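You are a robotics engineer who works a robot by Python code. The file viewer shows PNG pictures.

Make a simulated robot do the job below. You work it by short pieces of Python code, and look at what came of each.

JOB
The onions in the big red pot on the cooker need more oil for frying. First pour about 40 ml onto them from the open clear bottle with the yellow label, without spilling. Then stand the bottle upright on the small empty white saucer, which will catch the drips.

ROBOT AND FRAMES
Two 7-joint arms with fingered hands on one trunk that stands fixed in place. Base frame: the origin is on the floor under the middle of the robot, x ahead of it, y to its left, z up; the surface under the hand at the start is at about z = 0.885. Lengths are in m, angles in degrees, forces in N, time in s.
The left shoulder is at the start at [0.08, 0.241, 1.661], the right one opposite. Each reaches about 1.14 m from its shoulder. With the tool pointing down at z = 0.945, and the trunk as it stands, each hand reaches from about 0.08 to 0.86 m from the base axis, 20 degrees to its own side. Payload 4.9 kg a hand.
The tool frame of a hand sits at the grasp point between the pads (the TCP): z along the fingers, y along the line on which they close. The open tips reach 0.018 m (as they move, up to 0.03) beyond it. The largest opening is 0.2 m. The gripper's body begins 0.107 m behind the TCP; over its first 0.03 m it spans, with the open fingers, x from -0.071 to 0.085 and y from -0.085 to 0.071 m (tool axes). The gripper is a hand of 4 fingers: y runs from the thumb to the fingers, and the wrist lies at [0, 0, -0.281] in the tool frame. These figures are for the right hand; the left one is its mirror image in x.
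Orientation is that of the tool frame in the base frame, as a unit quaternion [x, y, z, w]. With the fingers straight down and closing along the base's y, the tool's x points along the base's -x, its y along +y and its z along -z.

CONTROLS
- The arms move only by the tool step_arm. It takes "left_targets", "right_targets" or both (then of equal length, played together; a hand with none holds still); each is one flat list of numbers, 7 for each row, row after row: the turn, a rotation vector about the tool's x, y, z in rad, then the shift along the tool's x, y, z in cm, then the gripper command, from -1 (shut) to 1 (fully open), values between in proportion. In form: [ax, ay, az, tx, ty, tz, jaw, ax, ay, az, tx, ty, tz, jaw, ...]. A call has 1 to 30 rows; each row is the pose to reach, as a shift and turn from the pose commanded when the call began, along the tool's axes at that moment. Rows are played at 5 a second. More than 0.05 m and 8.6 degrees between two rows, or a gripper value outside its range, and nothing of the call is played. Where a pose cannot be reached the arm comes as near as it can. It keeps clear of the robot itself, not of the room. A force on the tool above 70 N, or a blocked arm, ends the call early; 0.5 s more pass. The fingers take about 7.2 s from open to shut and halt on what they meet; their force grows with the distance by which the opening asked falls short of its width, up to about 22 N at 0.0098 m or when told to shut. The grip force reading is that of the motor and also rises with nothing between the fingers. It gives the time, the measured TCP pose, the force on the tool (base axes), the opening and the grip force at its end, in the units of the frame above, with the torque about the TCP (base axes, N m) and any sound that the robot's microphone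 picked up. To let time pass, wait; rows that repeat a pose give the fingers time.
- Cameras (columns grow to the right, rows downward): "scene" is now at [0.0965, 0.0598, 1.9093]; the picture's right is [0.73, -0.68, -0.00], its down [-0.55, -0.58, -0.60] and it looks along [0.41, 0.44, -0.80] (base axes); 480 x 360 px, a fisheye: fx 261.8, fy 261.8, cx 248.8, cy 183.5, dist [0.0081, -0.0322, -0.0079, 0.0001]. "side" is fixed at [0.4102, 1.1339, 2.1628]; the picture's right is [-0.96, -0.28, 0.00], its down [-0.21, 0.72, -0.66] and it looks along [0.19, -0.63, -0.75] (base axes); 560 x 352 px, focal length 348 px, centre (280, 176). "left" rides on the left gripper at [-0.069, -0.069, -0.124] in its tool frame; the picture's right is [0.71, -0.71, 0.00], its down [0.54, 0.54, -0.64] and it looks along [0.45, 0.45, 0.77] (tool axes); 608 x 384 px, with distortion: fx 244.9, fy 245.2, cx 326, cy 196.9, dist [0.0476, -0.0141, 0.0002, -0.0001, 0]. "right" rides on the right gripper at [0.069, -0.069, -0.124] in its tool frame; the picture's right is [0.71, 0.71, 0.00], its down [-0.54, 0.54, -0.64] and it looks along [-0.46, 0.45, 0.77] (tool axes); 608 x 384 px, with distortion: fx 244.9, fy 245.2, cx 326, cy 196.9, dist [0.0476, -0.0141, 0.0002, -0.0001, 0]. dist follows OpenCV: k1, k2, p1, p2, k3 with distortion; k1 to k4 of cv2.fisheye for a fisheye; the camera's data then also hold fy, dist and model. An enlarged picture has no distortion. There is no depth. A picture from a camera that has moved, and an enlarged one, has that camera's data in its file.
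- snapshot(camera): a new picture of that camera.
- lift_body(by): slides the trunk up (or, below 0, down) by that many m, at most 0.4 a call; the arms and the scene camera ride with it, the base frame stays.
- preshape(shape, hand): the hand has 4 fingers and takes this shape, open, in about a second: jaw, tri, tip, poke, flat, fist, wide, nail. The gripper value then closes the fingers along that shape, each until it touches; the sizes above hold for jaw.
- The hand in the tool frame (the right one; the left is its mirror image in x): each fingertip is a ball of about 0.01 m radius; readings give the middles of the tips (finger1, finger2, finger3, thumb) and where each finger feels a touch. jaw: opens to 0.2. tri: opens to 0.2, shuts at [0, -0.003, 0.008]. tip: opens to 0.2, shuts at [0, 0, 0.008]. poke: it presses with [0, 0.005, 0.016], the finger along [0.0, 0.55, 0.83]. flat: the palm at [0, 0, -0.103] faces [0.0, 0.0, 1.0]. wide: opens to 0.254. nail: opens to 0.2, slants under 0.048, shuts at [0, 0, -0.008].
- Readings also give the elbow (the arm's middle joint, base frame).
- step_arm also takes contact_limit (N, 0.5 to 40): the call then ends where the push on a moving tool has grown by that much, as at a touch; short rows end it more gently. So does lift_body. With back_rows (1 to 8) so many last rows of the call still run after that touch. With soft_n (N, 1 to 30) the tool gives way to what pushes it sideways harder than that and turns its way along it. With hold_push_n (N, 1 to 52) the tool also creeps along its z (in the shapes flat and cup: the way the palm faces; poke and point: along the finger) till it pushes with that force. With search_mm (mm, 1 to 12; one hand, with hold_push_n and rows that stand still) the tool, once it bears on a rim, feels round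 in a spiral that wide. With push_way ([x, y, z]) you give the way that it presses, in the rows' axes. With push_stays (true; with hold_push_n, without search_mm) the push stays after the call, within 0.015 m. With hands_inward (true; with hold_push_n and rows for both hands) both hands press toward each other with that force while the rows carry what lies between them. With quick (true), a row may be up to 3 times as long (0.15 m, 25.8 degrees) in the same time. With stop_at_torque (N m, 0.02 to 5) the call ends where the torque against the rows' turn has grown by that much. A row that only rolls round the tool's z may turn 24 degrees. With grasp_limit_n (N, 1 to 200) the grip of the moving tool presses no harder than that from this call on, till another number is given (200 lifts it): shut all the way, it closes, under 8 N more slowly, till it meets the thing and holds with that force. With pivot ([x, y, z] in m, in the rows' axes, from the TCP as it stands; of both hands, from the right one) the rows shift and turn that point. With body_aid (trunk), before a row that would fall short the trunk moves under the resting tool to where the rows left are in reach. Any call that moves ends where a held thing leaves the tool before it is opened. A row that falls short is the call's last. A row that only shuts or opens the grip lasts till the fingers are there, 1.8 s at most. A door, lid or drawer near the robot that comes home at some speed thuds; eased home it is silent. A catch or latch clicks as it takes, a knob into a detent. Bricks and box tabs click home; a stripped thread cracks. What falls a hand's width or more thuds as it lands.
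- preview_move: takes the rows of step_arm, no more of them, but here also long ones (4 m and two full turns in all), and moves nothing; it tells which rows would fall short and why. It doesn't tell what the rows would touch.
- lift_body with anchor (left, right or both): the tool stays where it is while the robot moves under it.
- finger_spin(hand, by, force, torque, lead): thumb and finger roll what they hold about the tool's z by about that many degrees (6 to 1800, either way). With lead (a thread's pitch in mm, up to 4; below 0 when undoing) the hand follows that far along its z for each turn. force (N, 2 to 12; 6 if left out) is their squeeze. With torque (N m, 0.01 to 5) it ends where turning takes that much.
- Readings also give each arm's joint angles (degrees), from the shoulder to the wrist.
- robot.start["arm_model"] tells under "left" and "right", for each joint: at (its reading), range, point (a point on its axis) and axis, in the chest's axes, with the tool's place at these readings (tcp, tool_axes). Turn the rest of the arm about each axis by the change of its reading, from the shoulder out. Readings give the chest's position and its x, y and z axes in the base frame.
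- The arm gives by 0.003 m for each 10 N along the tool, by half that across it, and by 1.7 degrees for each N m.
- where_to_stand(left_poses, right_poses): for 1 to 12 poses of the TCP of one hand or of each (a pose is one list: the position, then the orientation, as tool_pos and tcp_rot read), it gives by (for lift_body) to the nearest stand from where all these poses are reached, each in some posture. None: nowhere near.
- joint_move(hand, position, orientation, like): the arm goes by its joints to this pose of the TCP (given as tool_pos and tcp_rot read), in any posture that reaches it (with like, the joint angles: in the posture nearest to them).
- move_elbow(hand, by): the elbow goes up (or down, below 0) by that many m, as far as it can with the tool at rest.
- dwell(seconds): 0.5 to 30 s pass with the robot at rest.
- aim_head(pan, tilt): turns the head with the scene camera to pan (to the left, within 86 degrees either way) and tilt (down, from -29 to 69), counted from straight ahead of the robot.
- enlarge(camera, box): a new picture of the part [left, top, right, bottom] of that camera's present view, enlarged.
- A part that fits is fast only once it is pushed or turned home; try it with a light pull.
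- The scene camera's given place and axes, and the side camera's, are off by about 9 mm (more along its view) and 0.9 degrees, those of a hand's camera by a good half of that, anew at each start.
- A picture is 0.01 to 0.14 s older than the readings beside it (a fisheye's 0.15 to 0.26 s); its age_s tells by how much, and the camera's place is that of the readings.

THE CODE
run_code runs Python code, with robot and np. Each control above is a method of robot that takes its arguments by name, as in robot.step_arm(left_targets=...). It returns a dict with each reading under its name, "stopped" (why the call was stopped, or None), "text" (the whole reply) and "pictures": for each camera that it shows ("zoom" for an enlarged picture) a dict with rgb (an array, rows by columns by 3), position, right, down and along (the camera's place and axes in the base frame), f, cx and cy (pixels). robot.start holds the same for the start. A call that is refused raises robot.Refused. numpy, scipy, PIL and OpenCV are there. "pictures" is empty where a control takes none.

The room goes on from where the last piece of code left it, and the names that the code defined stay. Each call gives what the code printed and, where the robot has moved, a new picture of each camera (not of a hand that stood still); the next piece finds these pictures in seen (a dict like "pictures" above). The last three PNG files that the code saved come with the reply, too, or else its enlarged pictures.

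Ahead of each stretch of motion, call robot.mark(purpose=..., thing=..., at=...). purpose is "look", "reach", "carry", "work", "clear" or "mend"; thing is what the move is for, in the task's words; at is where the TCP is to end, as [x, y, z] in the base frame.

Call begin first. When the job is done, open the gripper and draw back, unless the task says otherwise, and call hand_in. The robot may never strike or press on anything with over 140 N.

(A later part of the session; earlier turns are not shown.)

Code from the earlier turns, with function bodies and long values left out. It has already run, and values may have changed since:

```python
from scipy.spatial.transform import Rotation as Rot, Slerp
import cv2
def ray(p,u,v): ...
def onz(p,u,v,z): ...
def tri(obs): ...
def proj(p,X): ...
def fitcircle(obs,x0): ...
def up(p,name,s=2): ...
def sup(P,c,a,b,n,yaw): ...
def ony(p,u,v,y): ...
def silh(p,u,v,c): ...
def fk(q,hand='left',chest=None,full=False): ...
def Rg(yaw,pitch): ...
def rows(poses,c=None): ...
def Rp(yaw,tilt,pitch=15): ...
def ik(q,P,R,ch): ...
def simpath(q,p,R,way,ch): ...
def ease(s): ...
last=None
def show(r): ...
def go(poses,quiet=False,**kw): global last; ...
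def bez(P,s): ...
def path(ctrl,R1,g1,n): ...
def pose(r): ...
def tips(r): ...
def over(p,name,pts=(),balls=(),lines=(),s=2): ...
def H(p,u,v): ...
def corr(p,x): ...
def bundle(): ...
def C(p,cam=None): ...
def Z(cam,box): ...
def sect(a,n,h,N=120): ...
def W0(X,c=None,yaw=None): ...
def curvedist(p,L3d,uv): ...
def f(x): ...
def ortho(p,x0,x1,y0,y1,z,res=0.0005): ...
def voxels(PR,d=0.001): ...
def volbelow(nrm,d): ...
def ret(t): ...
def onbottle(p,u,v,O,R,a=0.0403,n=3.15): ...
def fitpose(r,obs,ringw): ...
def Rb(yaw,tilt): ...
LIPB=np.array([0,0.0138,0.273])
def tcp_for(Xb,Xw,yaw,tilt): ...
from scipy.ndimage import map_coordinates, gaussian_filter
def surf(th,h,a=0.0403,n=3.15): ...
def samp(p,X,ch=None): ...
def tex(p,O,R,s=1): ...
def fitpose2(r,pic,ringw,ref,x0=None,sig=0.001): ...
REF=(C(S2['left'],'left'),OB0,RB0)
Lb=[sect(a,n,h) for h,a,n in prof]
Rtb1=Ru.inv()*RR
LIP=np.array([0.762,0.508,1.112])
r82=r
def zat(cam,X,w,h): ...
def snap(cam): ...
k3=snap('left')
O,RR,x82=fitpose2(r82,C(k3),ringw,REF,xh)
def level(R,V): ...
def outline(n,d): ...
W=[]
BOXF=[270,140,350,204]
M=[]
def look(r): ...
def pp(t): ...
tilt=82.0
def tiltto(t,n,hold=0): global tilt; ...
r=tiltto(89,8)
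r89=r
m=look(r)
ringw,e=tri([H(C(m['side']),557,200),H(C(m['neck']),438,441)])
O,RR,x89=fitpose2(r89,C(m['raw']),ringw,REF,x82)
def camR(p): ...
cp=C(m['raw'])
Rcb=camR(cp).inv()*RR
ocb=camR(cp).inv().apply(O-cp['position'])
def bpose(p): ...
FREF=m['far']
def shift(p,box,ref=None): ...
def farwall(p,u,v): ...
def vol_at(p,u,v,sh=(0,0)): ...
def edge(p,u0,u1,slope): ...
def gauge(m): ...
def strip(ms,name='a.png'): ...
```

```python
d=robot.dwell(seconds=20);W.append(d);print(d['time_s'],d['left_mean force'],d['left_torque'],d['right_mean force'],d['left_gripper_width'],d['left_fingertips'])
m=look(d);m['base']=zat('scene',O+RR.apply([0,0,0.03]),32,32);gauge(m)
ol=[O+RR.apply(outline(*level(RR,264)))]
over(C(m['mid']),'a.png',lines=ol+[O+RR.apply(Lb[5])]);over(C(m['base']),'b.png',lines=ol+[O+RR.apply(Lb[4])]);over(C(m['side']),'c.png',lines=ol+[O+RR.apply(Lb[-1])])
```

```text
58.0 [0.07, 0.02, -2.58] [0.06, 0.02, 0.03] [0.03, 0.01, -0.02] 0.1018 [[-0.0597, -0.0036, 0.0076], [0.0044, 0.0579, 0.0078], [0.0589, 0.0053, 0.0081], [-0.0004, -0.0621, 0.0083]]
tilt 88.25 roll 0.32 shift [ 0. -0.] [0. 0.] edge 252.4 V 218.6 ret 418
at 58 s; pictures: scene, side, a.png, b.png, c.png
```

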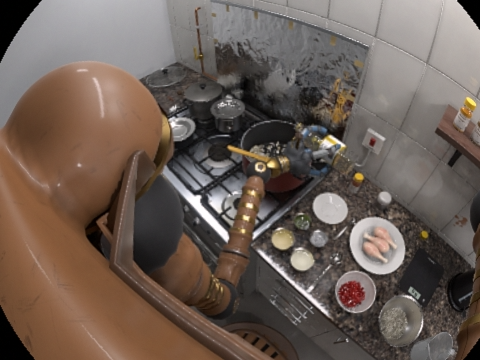

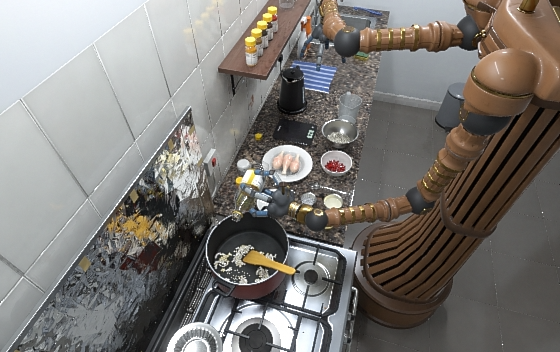

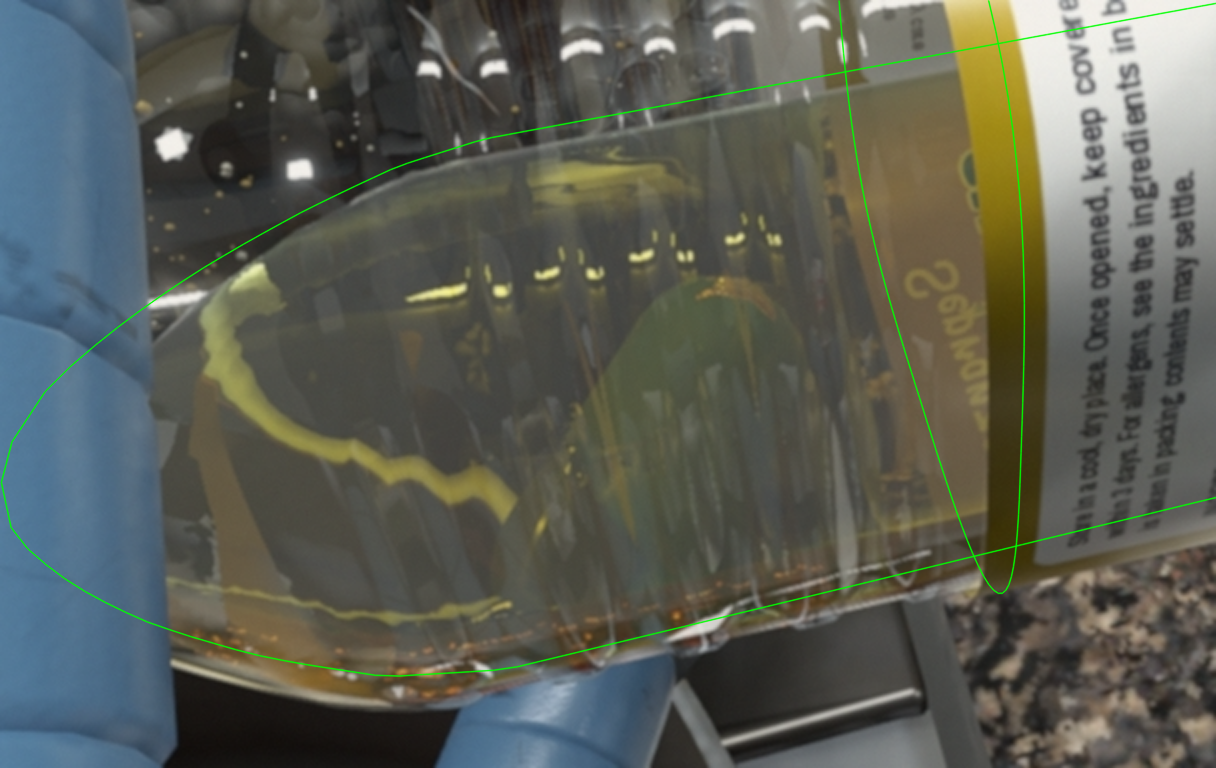

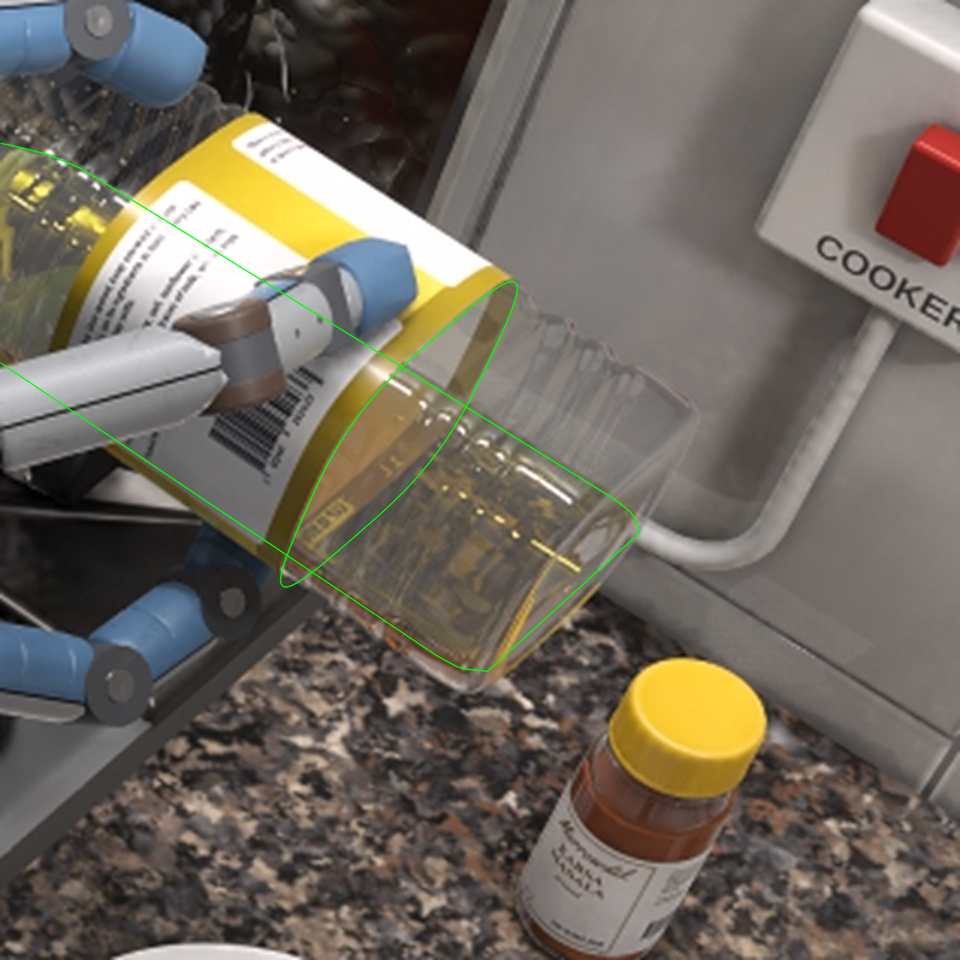

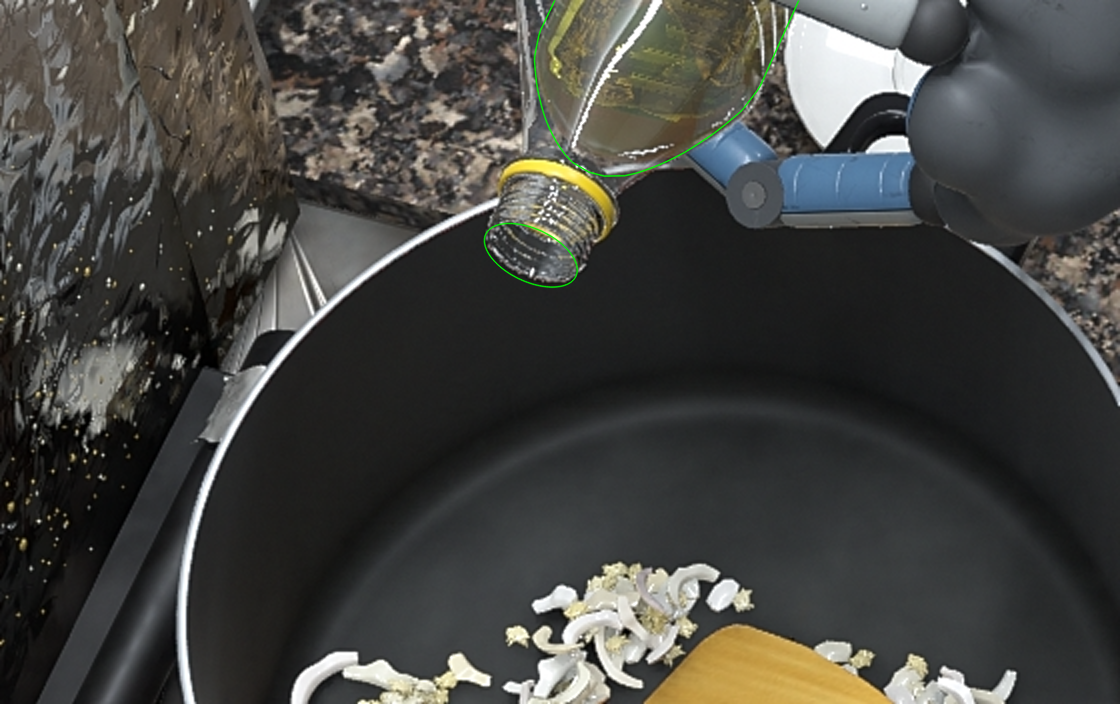

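```python
SREF=m['side']
def look(r):
    m=dict(r=r,far=Z('left',BOXF),side=zat('side',[0.762,0.5,1.06],94,59));M.append(m);return m
def stream(m):
    a=m['side']['rgb'].astype(float)[165:270,240:330].mean(2);b=SREF['rgb'].astype(float)[165:270,240:330].mean(2)
    d=gaussian_filter(a-b*np.median(a)/np.median(b),(2,0.5));m['s']=float(np.median(np.abs(d).max(1)));return round(m['s'],1)
def rep(m):
    gauge(m);print('   stream',stream(m),'w',m['r']['left_gripper_width'],m['r']['left_fingertips'])
print([stream(mm) for mm in M[1:]])
r=tiltto(91.2,5,2);m=look(r);rep(m)
strip(M[3:]);up(m['side'],'b.png')
```

```text
[1.1, 0.9, 0.0]
t 59.5 cmd 91.2 meas 91.09 roll 0.08 [0.7567 0.3548 1.1307] [-0.25, 0.14, -2.37] [0.0, -0.5, -2.8] []
tilt 90.18 roll 0.60 shift [0.1 0. ] [-0.1  0.4] edge 239.1 V 229.1 ret 326
   stream 1.1 w 0.1018 [[-0.0597, -0.0036, 0.0076], [0.0044, 0.0579, 0.0078], [0.0589, 0.0053, 0.0081], [-0.0004, -0.0621, 0.0083]]
at 60 s; pictures: scene, side, a.png, b.png
```

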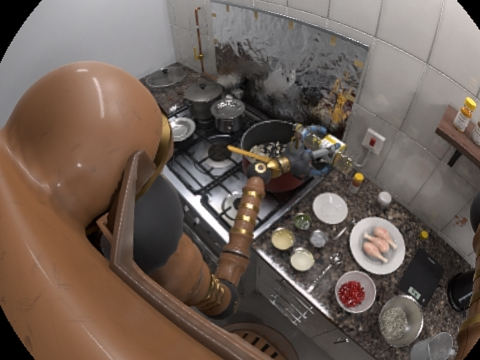

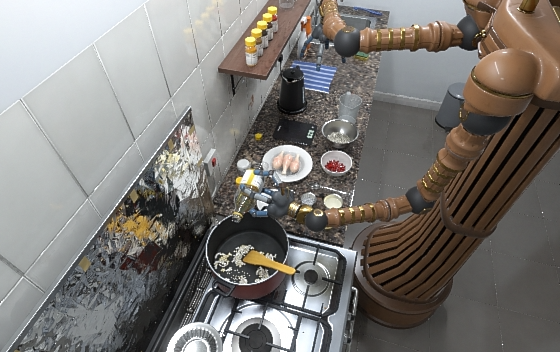

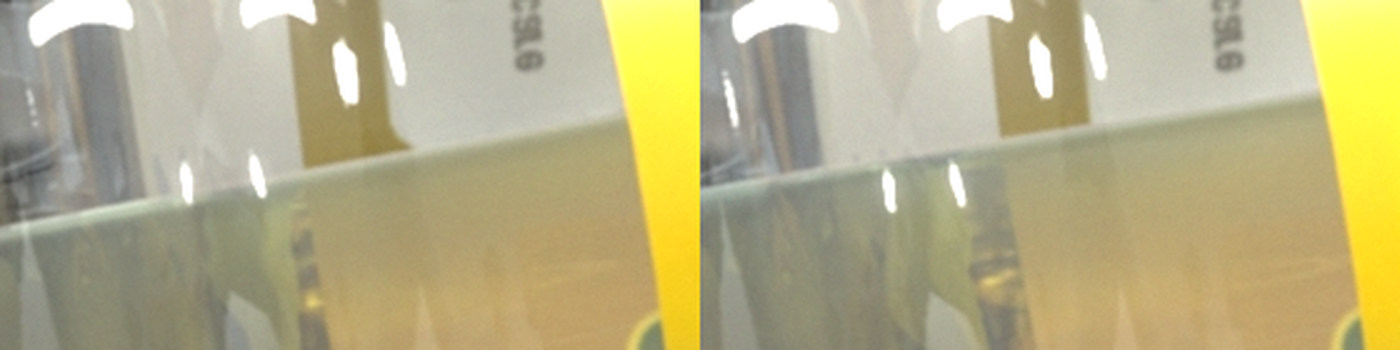

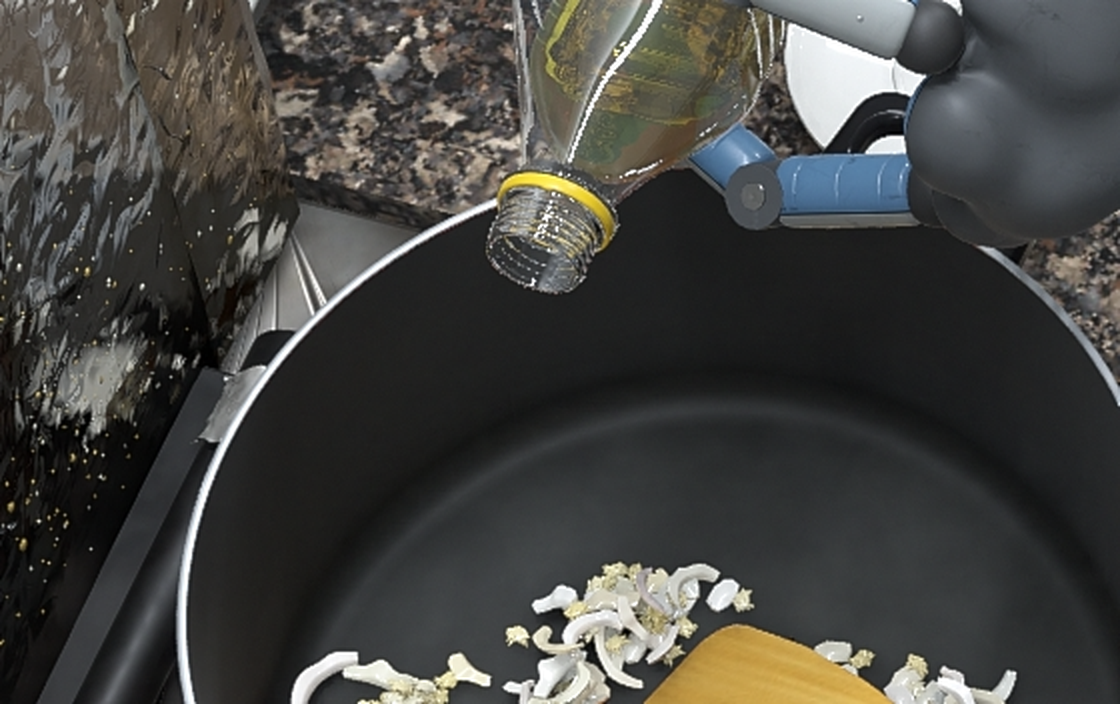

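```python
for t in (91.9,92.4,92.9):
    r=tiltto(t,2,2);m=look(r);rep(m)
    if m['s']>2.5: break
strip(M[4:]);up(m['side'],'b.png')
```

```text
t 60.9 cmd 91.9 meas 91.79 roll 0.06 [0.7567 0.3569 1.1321] [0.09, -0.14, -2.34] [0.5, -0.6, -2.6] []
tilt 90.87 roll 0.41 shift [0.1 0.1] [-0.2  0.5] edge 241.5 V 215.6 ret 294
   stream 1.1 w 0.1018 [[-0.0597, -0.0036, 0.0076], [0.0044, 0.0579, 0.0078], [0.0589, 0.0053, 0.0081], [-0.0004, -0.0621, 0.0083]]
t 62.3 cmd 92.4 meas 92.46 roll -0.12 [0.7563 0.3571 1.1322] [-0.41, 0.14, -2.23] [-0.3, 0.5, -2.2] []
tilt 91.60 roll 0.40 shift [0.1 0.2] [-0.2  0.7] edge 239.5 V 213.0 ret 259
   stream 1.1 w 0.1018 [[-0.0597, -0.0036, 0.0076], [0.0044, 0.0579, 0.0078], [0.0589, 0.0053, 0.0081], [-0.0004, -0.0621, 0.0083]]
t 63.7 cmd 92.9 meas 92.72 roll 0.21 [0.7538 0.3561 1.131 ] [-0.24, 0.01, -2.84] [-0.2, -0.2, -2.6] []
tilt 91.89 roll 0.59 shift [ 0.1 -0.1] [-0.3  0.7] edge 236.8 V 217.6 ret 246
   stream 1.2 w 0.1018 [[-0.0597, -0.0036, 0.0076], [0.0044, 0.0579, 0.0078], [0.0589, 0.0053, 0.0081], [-0.0004, -0.0621, 0.0083]]
at 64 s; pictures: scene, side, a.png, b.png
```

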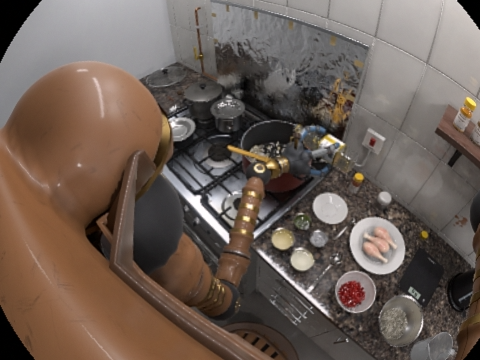

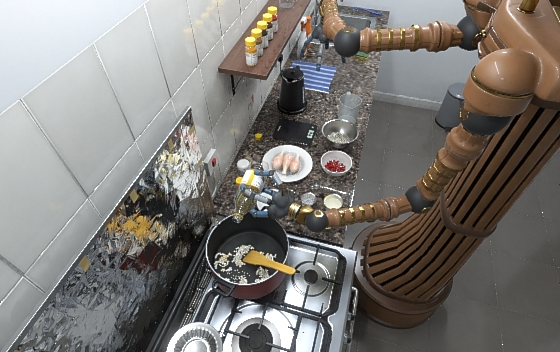

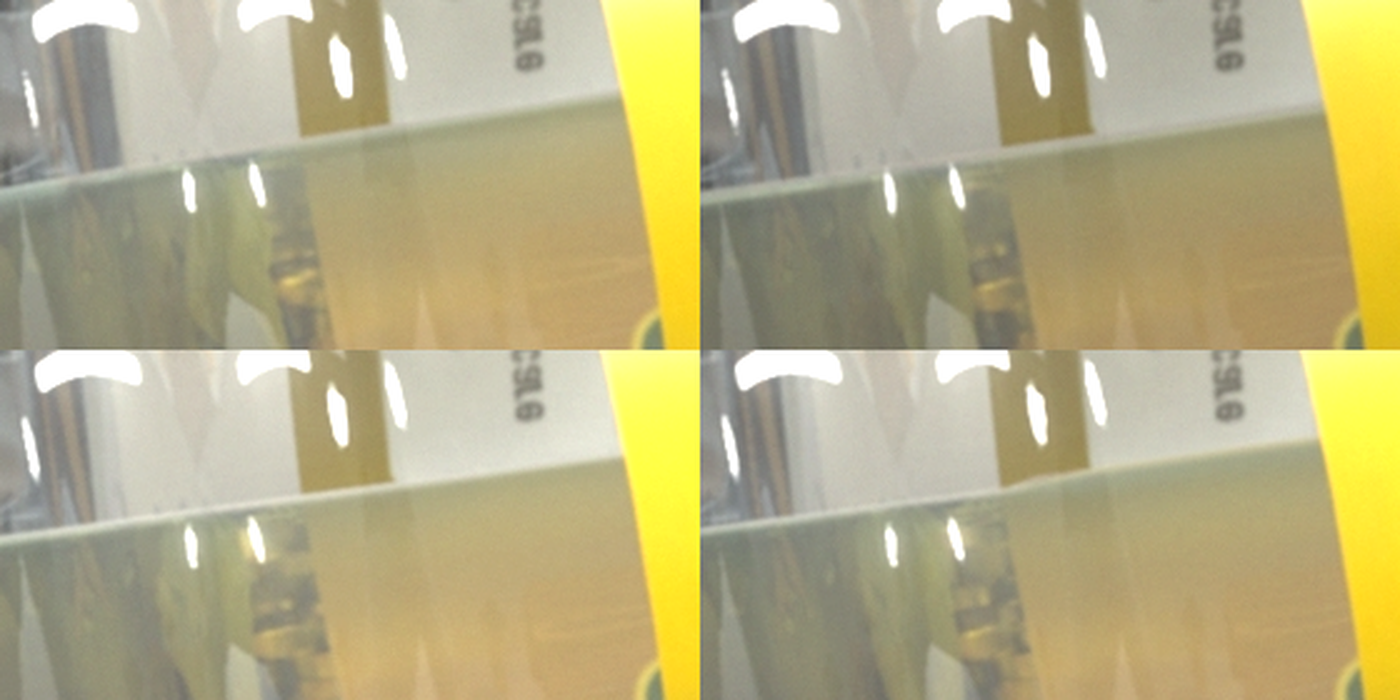

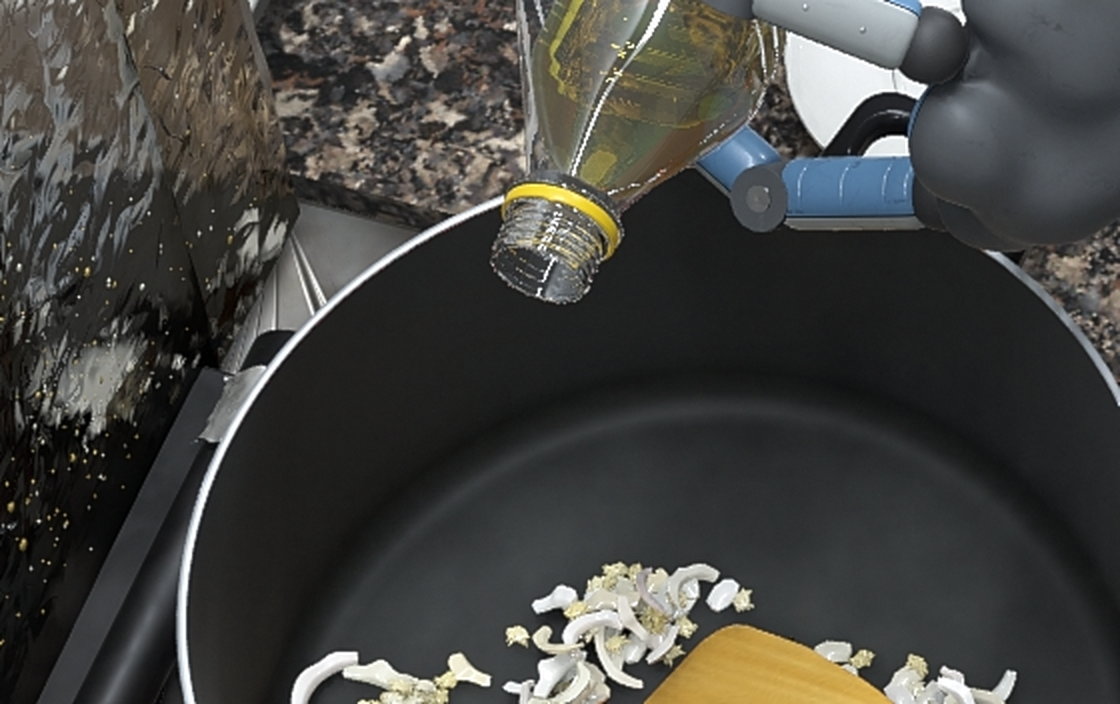

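```python
n0=len(M)
for t in (93.5,94.0,94.5):
    r=tiltto(t,2,2);m=look(r);rep(m)
    if m['s']>2.5: break
strip(M[n0-1:]);up(m['side'],'b.png')
```

```text
t 64.8 cmd 93.5 meas 93.52 roll 0.13 [0.7534 0.3555 1.1318] [0.08, -0.71, -2.07] [0.2, -1.1, -2.7] []
tilt 92.48 roll 0.57 shift [0.1 0. ] [-0.3  0.9] edge 233.8 V 218.5 ret 219
   stream 1.2 w 0.1018 [[-0.0597, -0.0036, 0.0076], [0.0044, 0.0579, 0.0078], [0.0589, 0.0053, 0.0081], [-0.0004, -0.0621, 0.0083]]
t 66.2 cmd 94.0 meas 94.09 roll 0.01 [0.7552 0.3587 1.1331] [-0.06, -0.2, -2.23] [0.5, 0.2, -1.9] []
tilt 93.29 roll 0.44 shift [0.2 0.3] [-0.5  1.2] edge 231.1 V 217.4 ret 183
   stream 1.1 w 0.1018 [[-0.0597, -0.0036, 0.0076], [0.0044, 0.0579, 0.0078], [0.0589, 0.0053, 0.0081], [-0.0004, -0.0621, 0.0083]]
t 67.6 cmd 94.5 meas 94.09 roll 0.01 [0.7552 0.3586 1.1331] [0.28, 0.09, -2.83] [0.1, 0.8, -2.4] []
tilt 93.29 roll 0.44 shift [0.2 0.3] [-0.6  1.2] edge 231.8 V 215.6 ret 183
   stream 1.1 w 0.102 [[-0.0597, -0.0036, 0.0076], [0.0044, 0.0579, 0.0078], [0.0589, 0.0053, 0.0081], [-0.0004, -0.0621, 0.0083]]
at 68 s; pictures: scene, side, a.png, b.png
```

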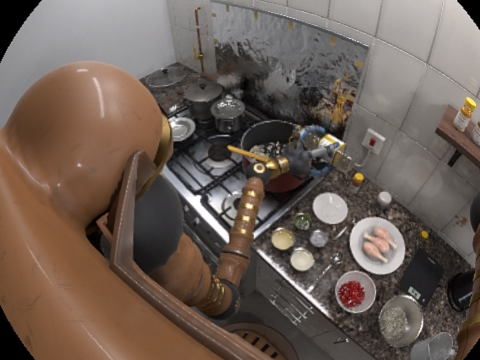

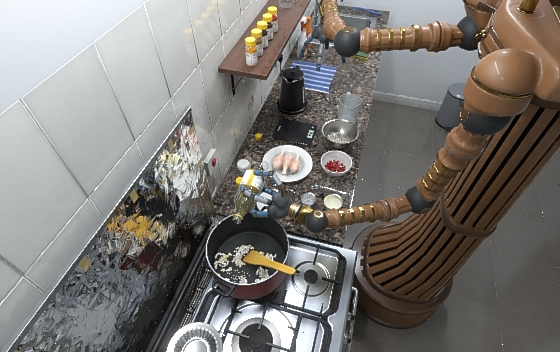

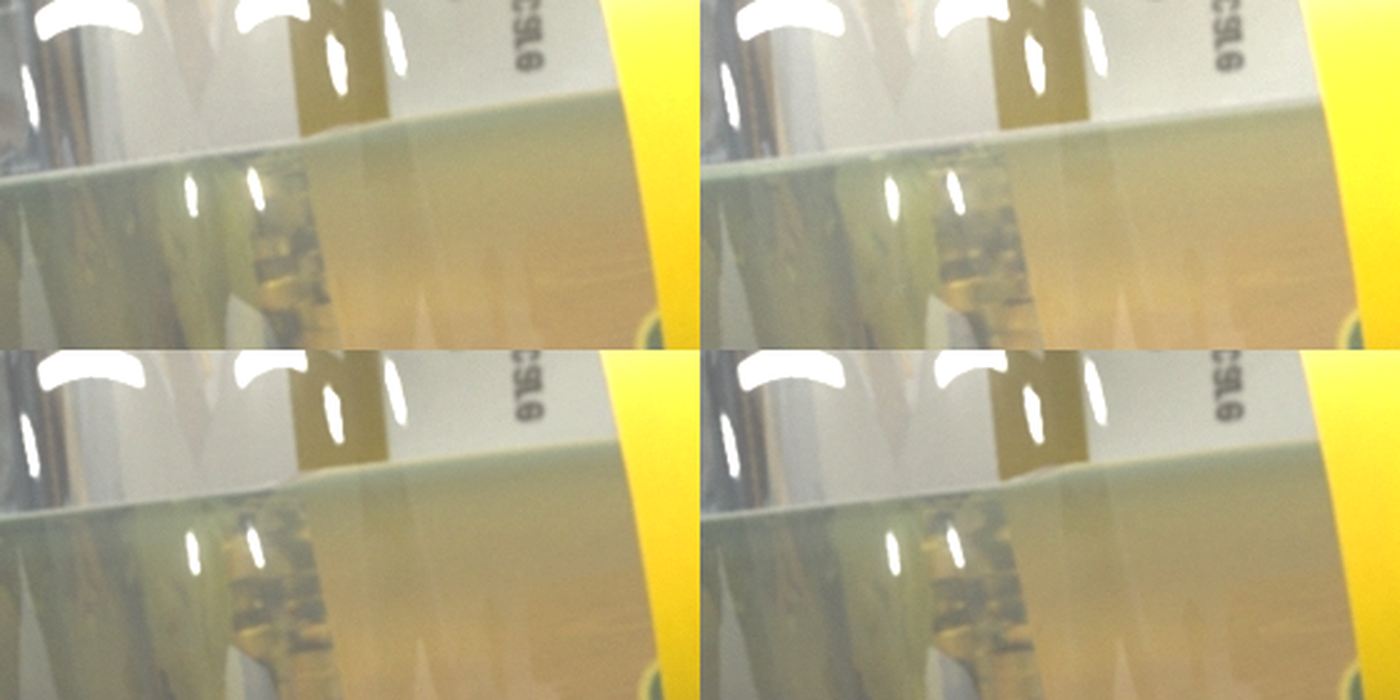

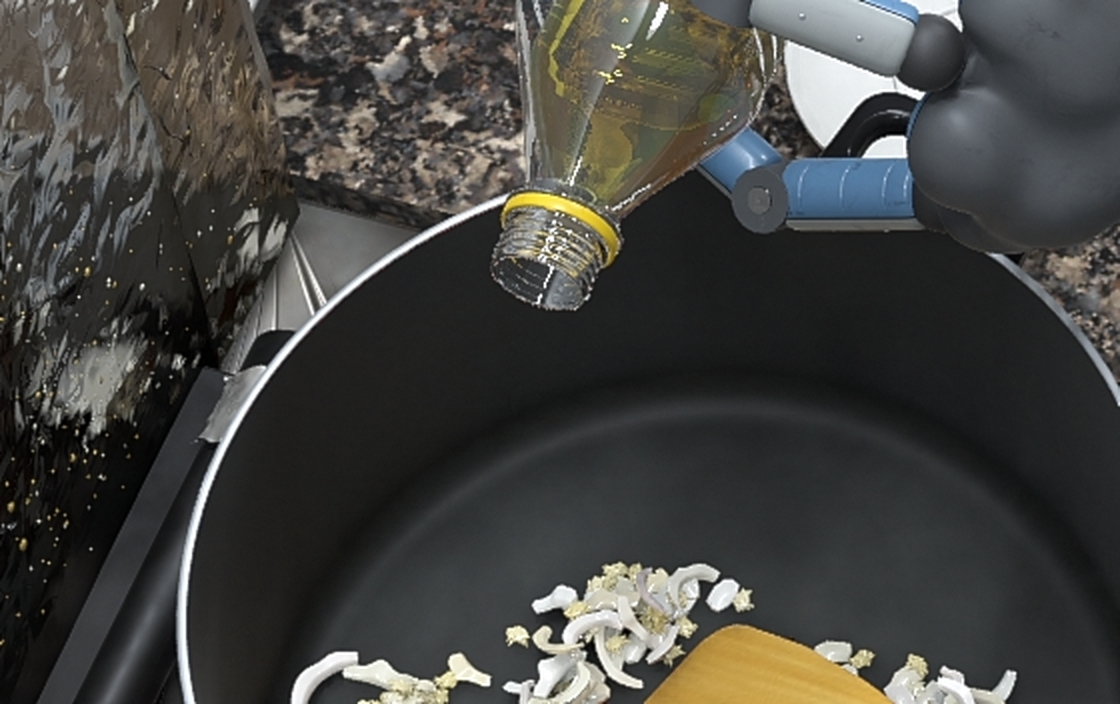

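```python
print(r['text'][:900]);print(M[-2]['r']['left_joint angles'])
a=zat('side',[0.762,0.5,1.10],50,32);b=zat('scene',[0.762,0.49,1.11],22,22);c=Z('left',[0,185,110,330])
up(np.vstack([np.hstack([M[-3]['side']['rgb'],M[-2]['side']['rgb']]),np.hstack([M[-1]['side']['rgb'],a['rgb']])]),'a.png',1.3);up(b,'b.png');up(c,'c.png')
```

```text
time_s: 67.6
left_tool_pos: [0.7552, 0.3586, 1.1331]
left_tcp_rot: [-0.201, 0.68, -0.379, 0.595]
left_wrist_force: [0.1, 0.8, -2.4]
left_mean force: [0.28, 0.09, -2.83]
left_torque: [0.02, 0.02, -0.01]
left_gripper_width: 0.102
left_grasp_force: 15.1
left_shape: jaw
left_fingertips: [[-0.0597, -0.0036, 0.0076], [0.0044, 0.0579, 0.0078], [0.0589, 0.0053, 0.0081], [-0.0004, -0.0621, 0.0083]]
left_touch: [[-0.0544, 0.0012, 0.0069], [-0.0017, 0.0523, 0.0066], [0.0539, 0.0003, 0.0074], [0.0048, -0.056, 0.0077]]
left_joint angles: [-74.4, 6.3, 106.0, 100.3, 76.5, -49.3, 60.2]
left_elbow: [0.1304, 0.2122, 1.1137]
right_tool_pos: [0.671, -0.524, 1.2111]
right_tcp_rot: [0.0, 1.0, 0.0, -0.001]
right_wrist_force: [-0.2, -0.3, 0.3]
right_mean force: [-0.25, -0.34, 0.02]
right_torque: [-0.02, 0.03, -0.04]
right_gripper_width: 0.1998
right_grasp_force: 0.0
right_shape: jaw
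right_fingertips: [[0.1091, 
[-74.3, 6.3, 106.0, 100.3, 76.5, -49.3, 60.2]
at 68 s; pictures: a.png, b.png, c.png
```

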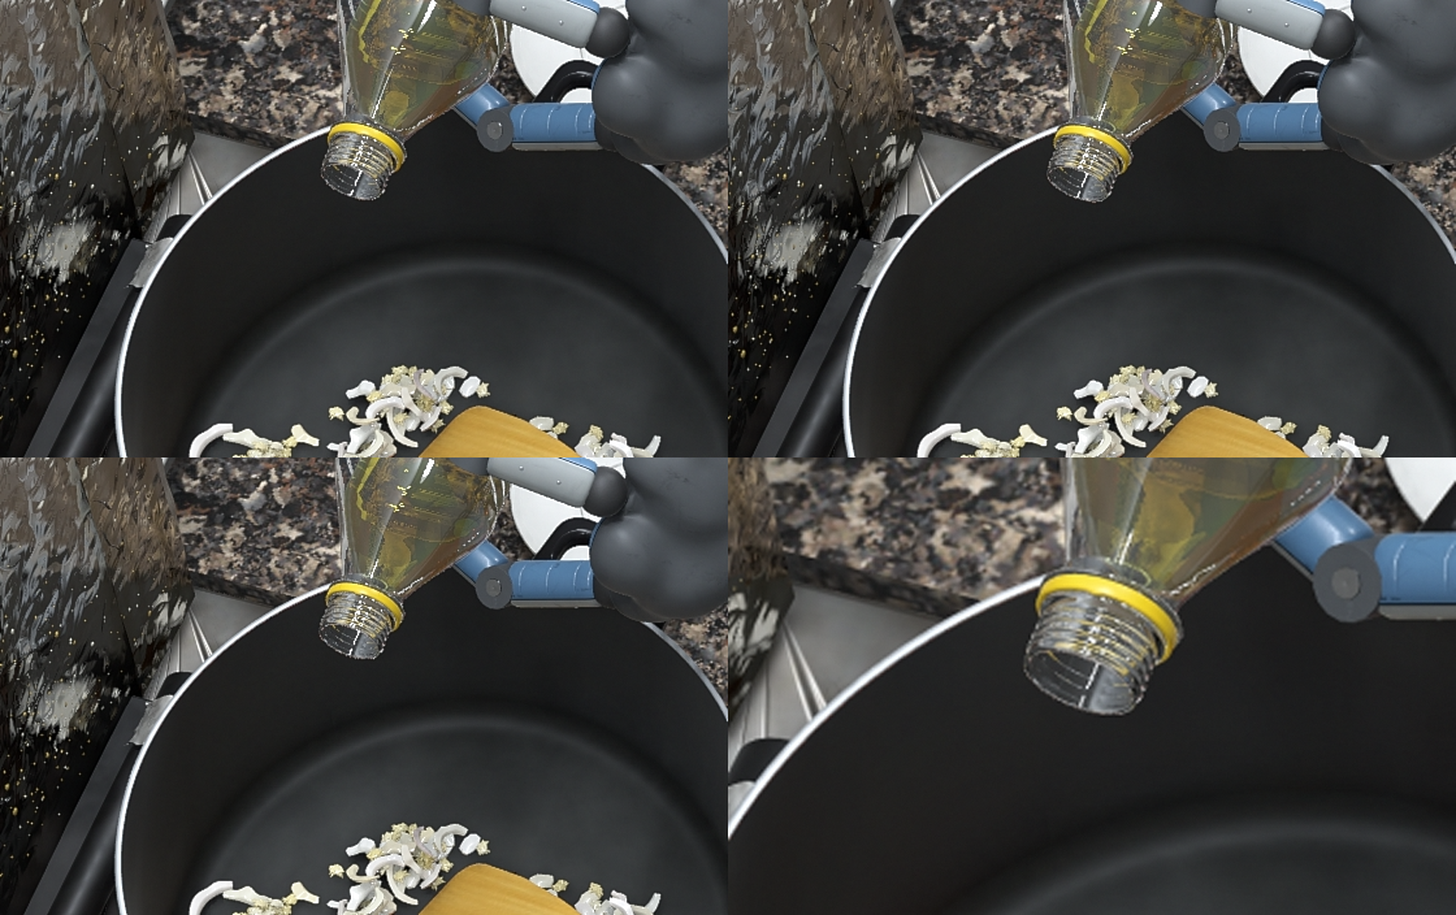

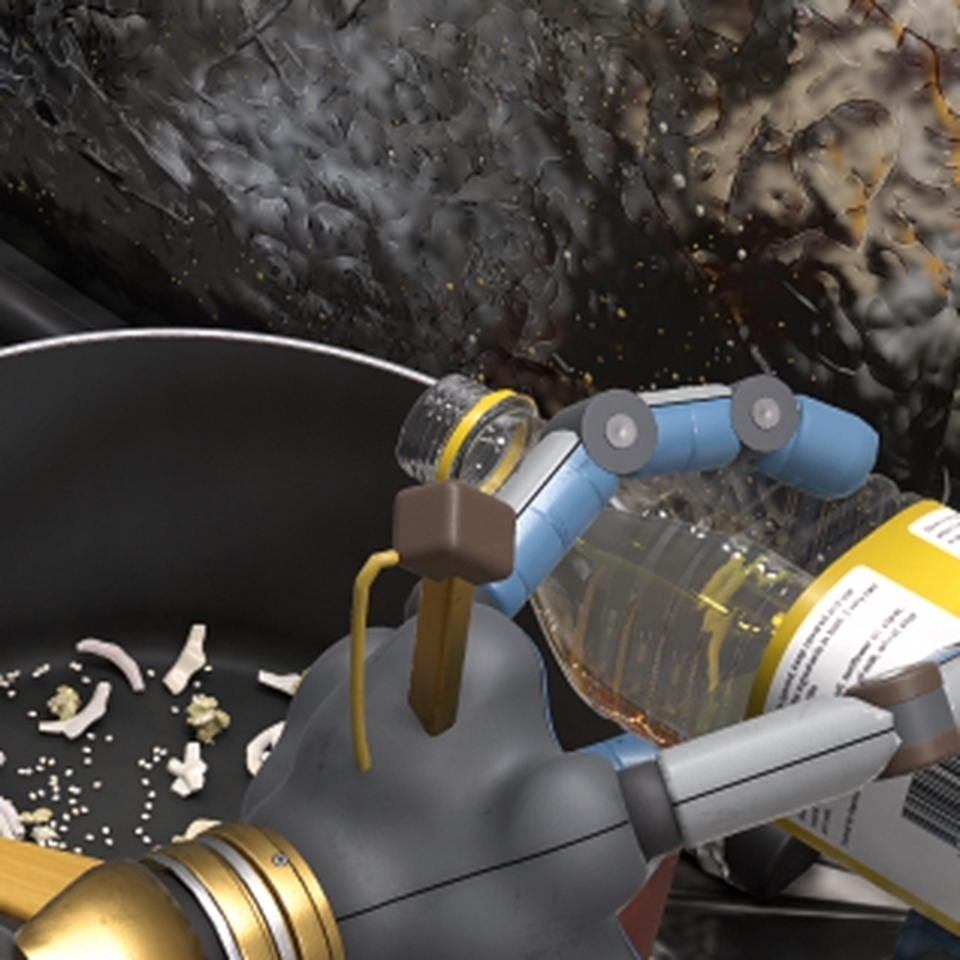

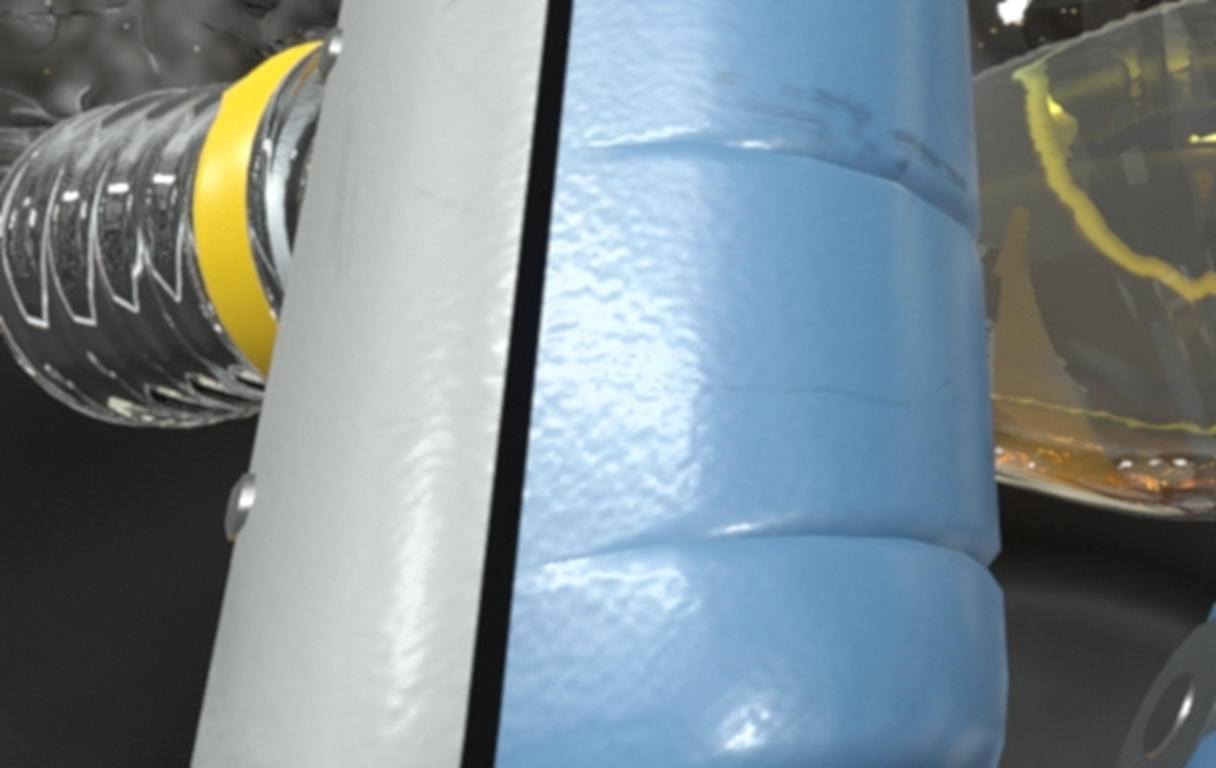

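```python
n0=len(M)
for t in (95.05,95.65):
    r=tiltto(t,2,2);m=look(r);rep(m)
    if m['s']>2.0 or m['V']<208: break
strip(M[n0-1:]);up(m['side'],'b.png')
```

```text
t 68.5 cmd 95.05 meas 94.89 roll -0.07 [0.7556 0.359  1.133 ] [-0.06, -0.16, -2.81] [-0.8, 0.3, -3.7] []
tilt 94.08 roll 0.39 shift [0.1 0.5] [-0.7  1.4] edge 230.7 V 211.9 ret 150
   stream 1.3 w 0.102 [[-0.0597, -0.0036, 0.0076], [0.0044, 0.0579, 0.0078], [0.0589, 0.0053, 0.0081], [-0.0004, -0.0621, 0.0083]]
t 69.7 cmd 95.65 meas 96.13 roll 0.15 [0.7552 0.3574 1.1299] [0.26, -0.15, -2.21] [0.3, -0.1, -2.6] []
tilt 95.20 roll 0.55 shift [0.2 0.4] [-0.8  1.6] edge 227.8 V 213.2 ret 106
   stream 48.5 w 0.102 [[-0.0597, -0.0036, 0.0076], [0.0044, 0.0579, 0.0078], [0.0589, 0.0053, 0.0081], [-0.0004, -0.0621, 0.0083]]
at 71 s; pictures: scene, side, a.png, b.png
```

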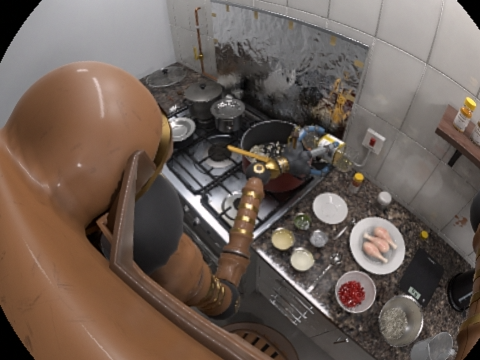

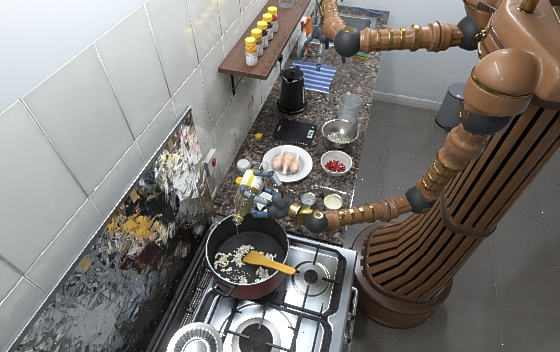

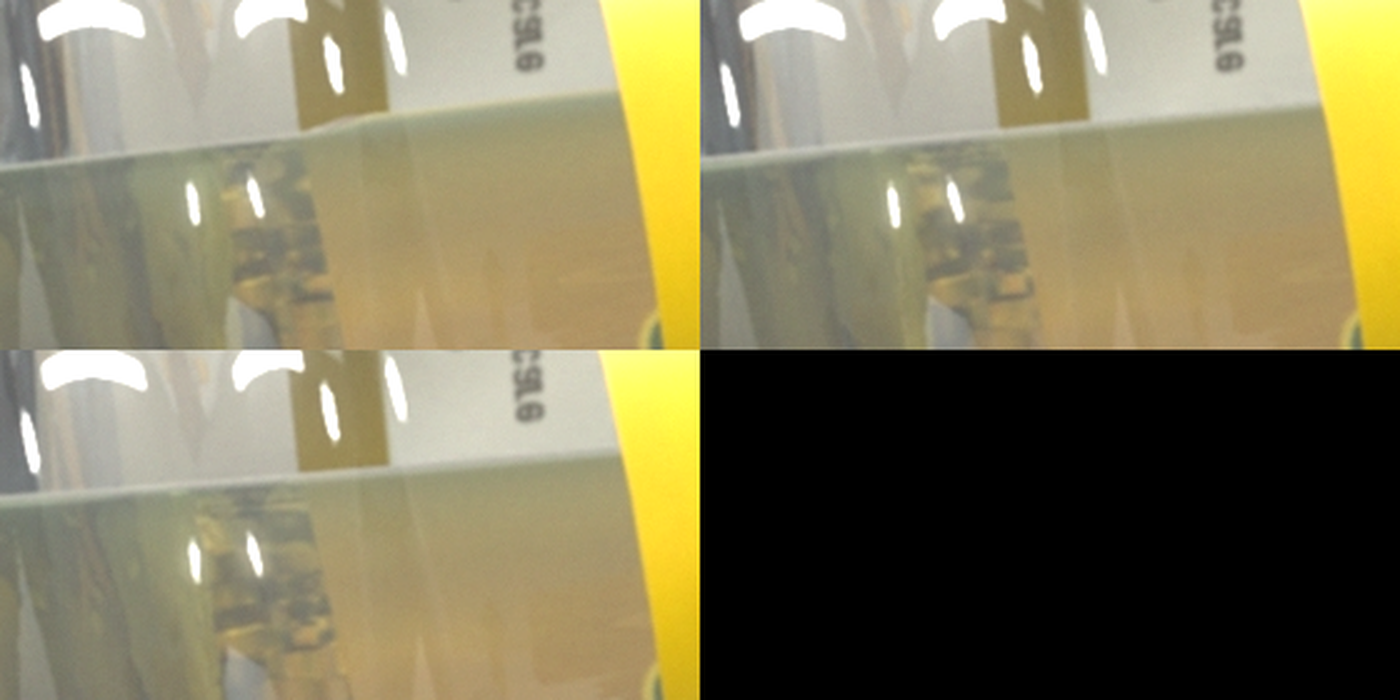

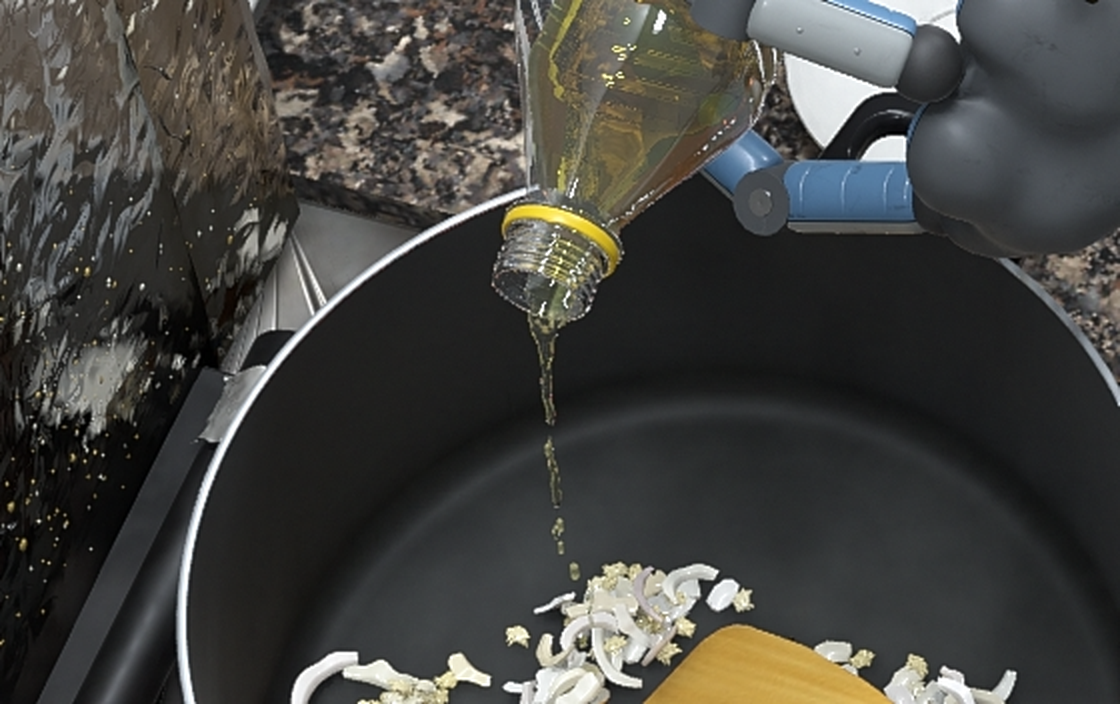

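```python
n0=len(M);done=False
for i in range(8):
    m=dict(r=last,far=Z('left',BOXF));M.append(m);gauge(m)
    if m['V']<=181: done=True;break
    if i%2==0 and m['V']>187:
        m['side']=zat('side',[0.762,0.5,1.06],94,59);print('   stream',stream(m))
    d=robot.dwell(seconds=0.5);print('   t',d['time_s'],d['left_mean force'])
    if i>=3 and M[-4]['V']-m['V']<2: break
if done:
    r=tiltto(89,4);m=look(r);rep(m)
strip(M[n0-1:])
sd=[mm['side']['rgb'][:,160:440] for mm in M[n0:] if 'side' in mm]
up(np.hstack(sd),'b.png',1.3)
```

```text
tilt 95.21 roll 0.56 shift [0.2 0.4] [-0.7  1.6] edge 234.5 V 197.9 ret 105
   stream 24.8
   t 74.4 [0.04, -0.15, -2.29]
tilt 95.21 roll 0.56 shift [0.2 0.4] [-0.7  1.6] edge 236.9 V 192.3 ret 105
   t 75.4 [-0.33, -0.22, -2.45]
tilt 95.20 roll 0.56 shift [0.2 0.4] [-0.7  1.6] edge 239.2 V 187.3 ret 106
   stream 24.1
   t 76.8 [-0.03, -0.05, -2.23]
tilt 95.20 roll 0.56 shift [0.2 0.4] [-0.7  1.6] edge 243.4 V 178.1 ret 106
t 78.4 cmd 89 meas 89.23 roll -0.07 [0.754  0.3561 1.1308] None [-0.2, -0.4, -1.4] []
tilt 88.51 roll 0.36 shift [0.  0.8] [-0.1  1.1] edge 273.0 V 178.7 ret 406
   stream 1.2 w 0.102 [[-0.0597, -0.0036, 0.0076], [0.0044, 0.0579, 0.0078], [0.0589, 0.0053, 0.0081], [0.0, -0.0607, 0.0082]]
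at 79 s; pictures: scene, left, side, a.png, b.png
```

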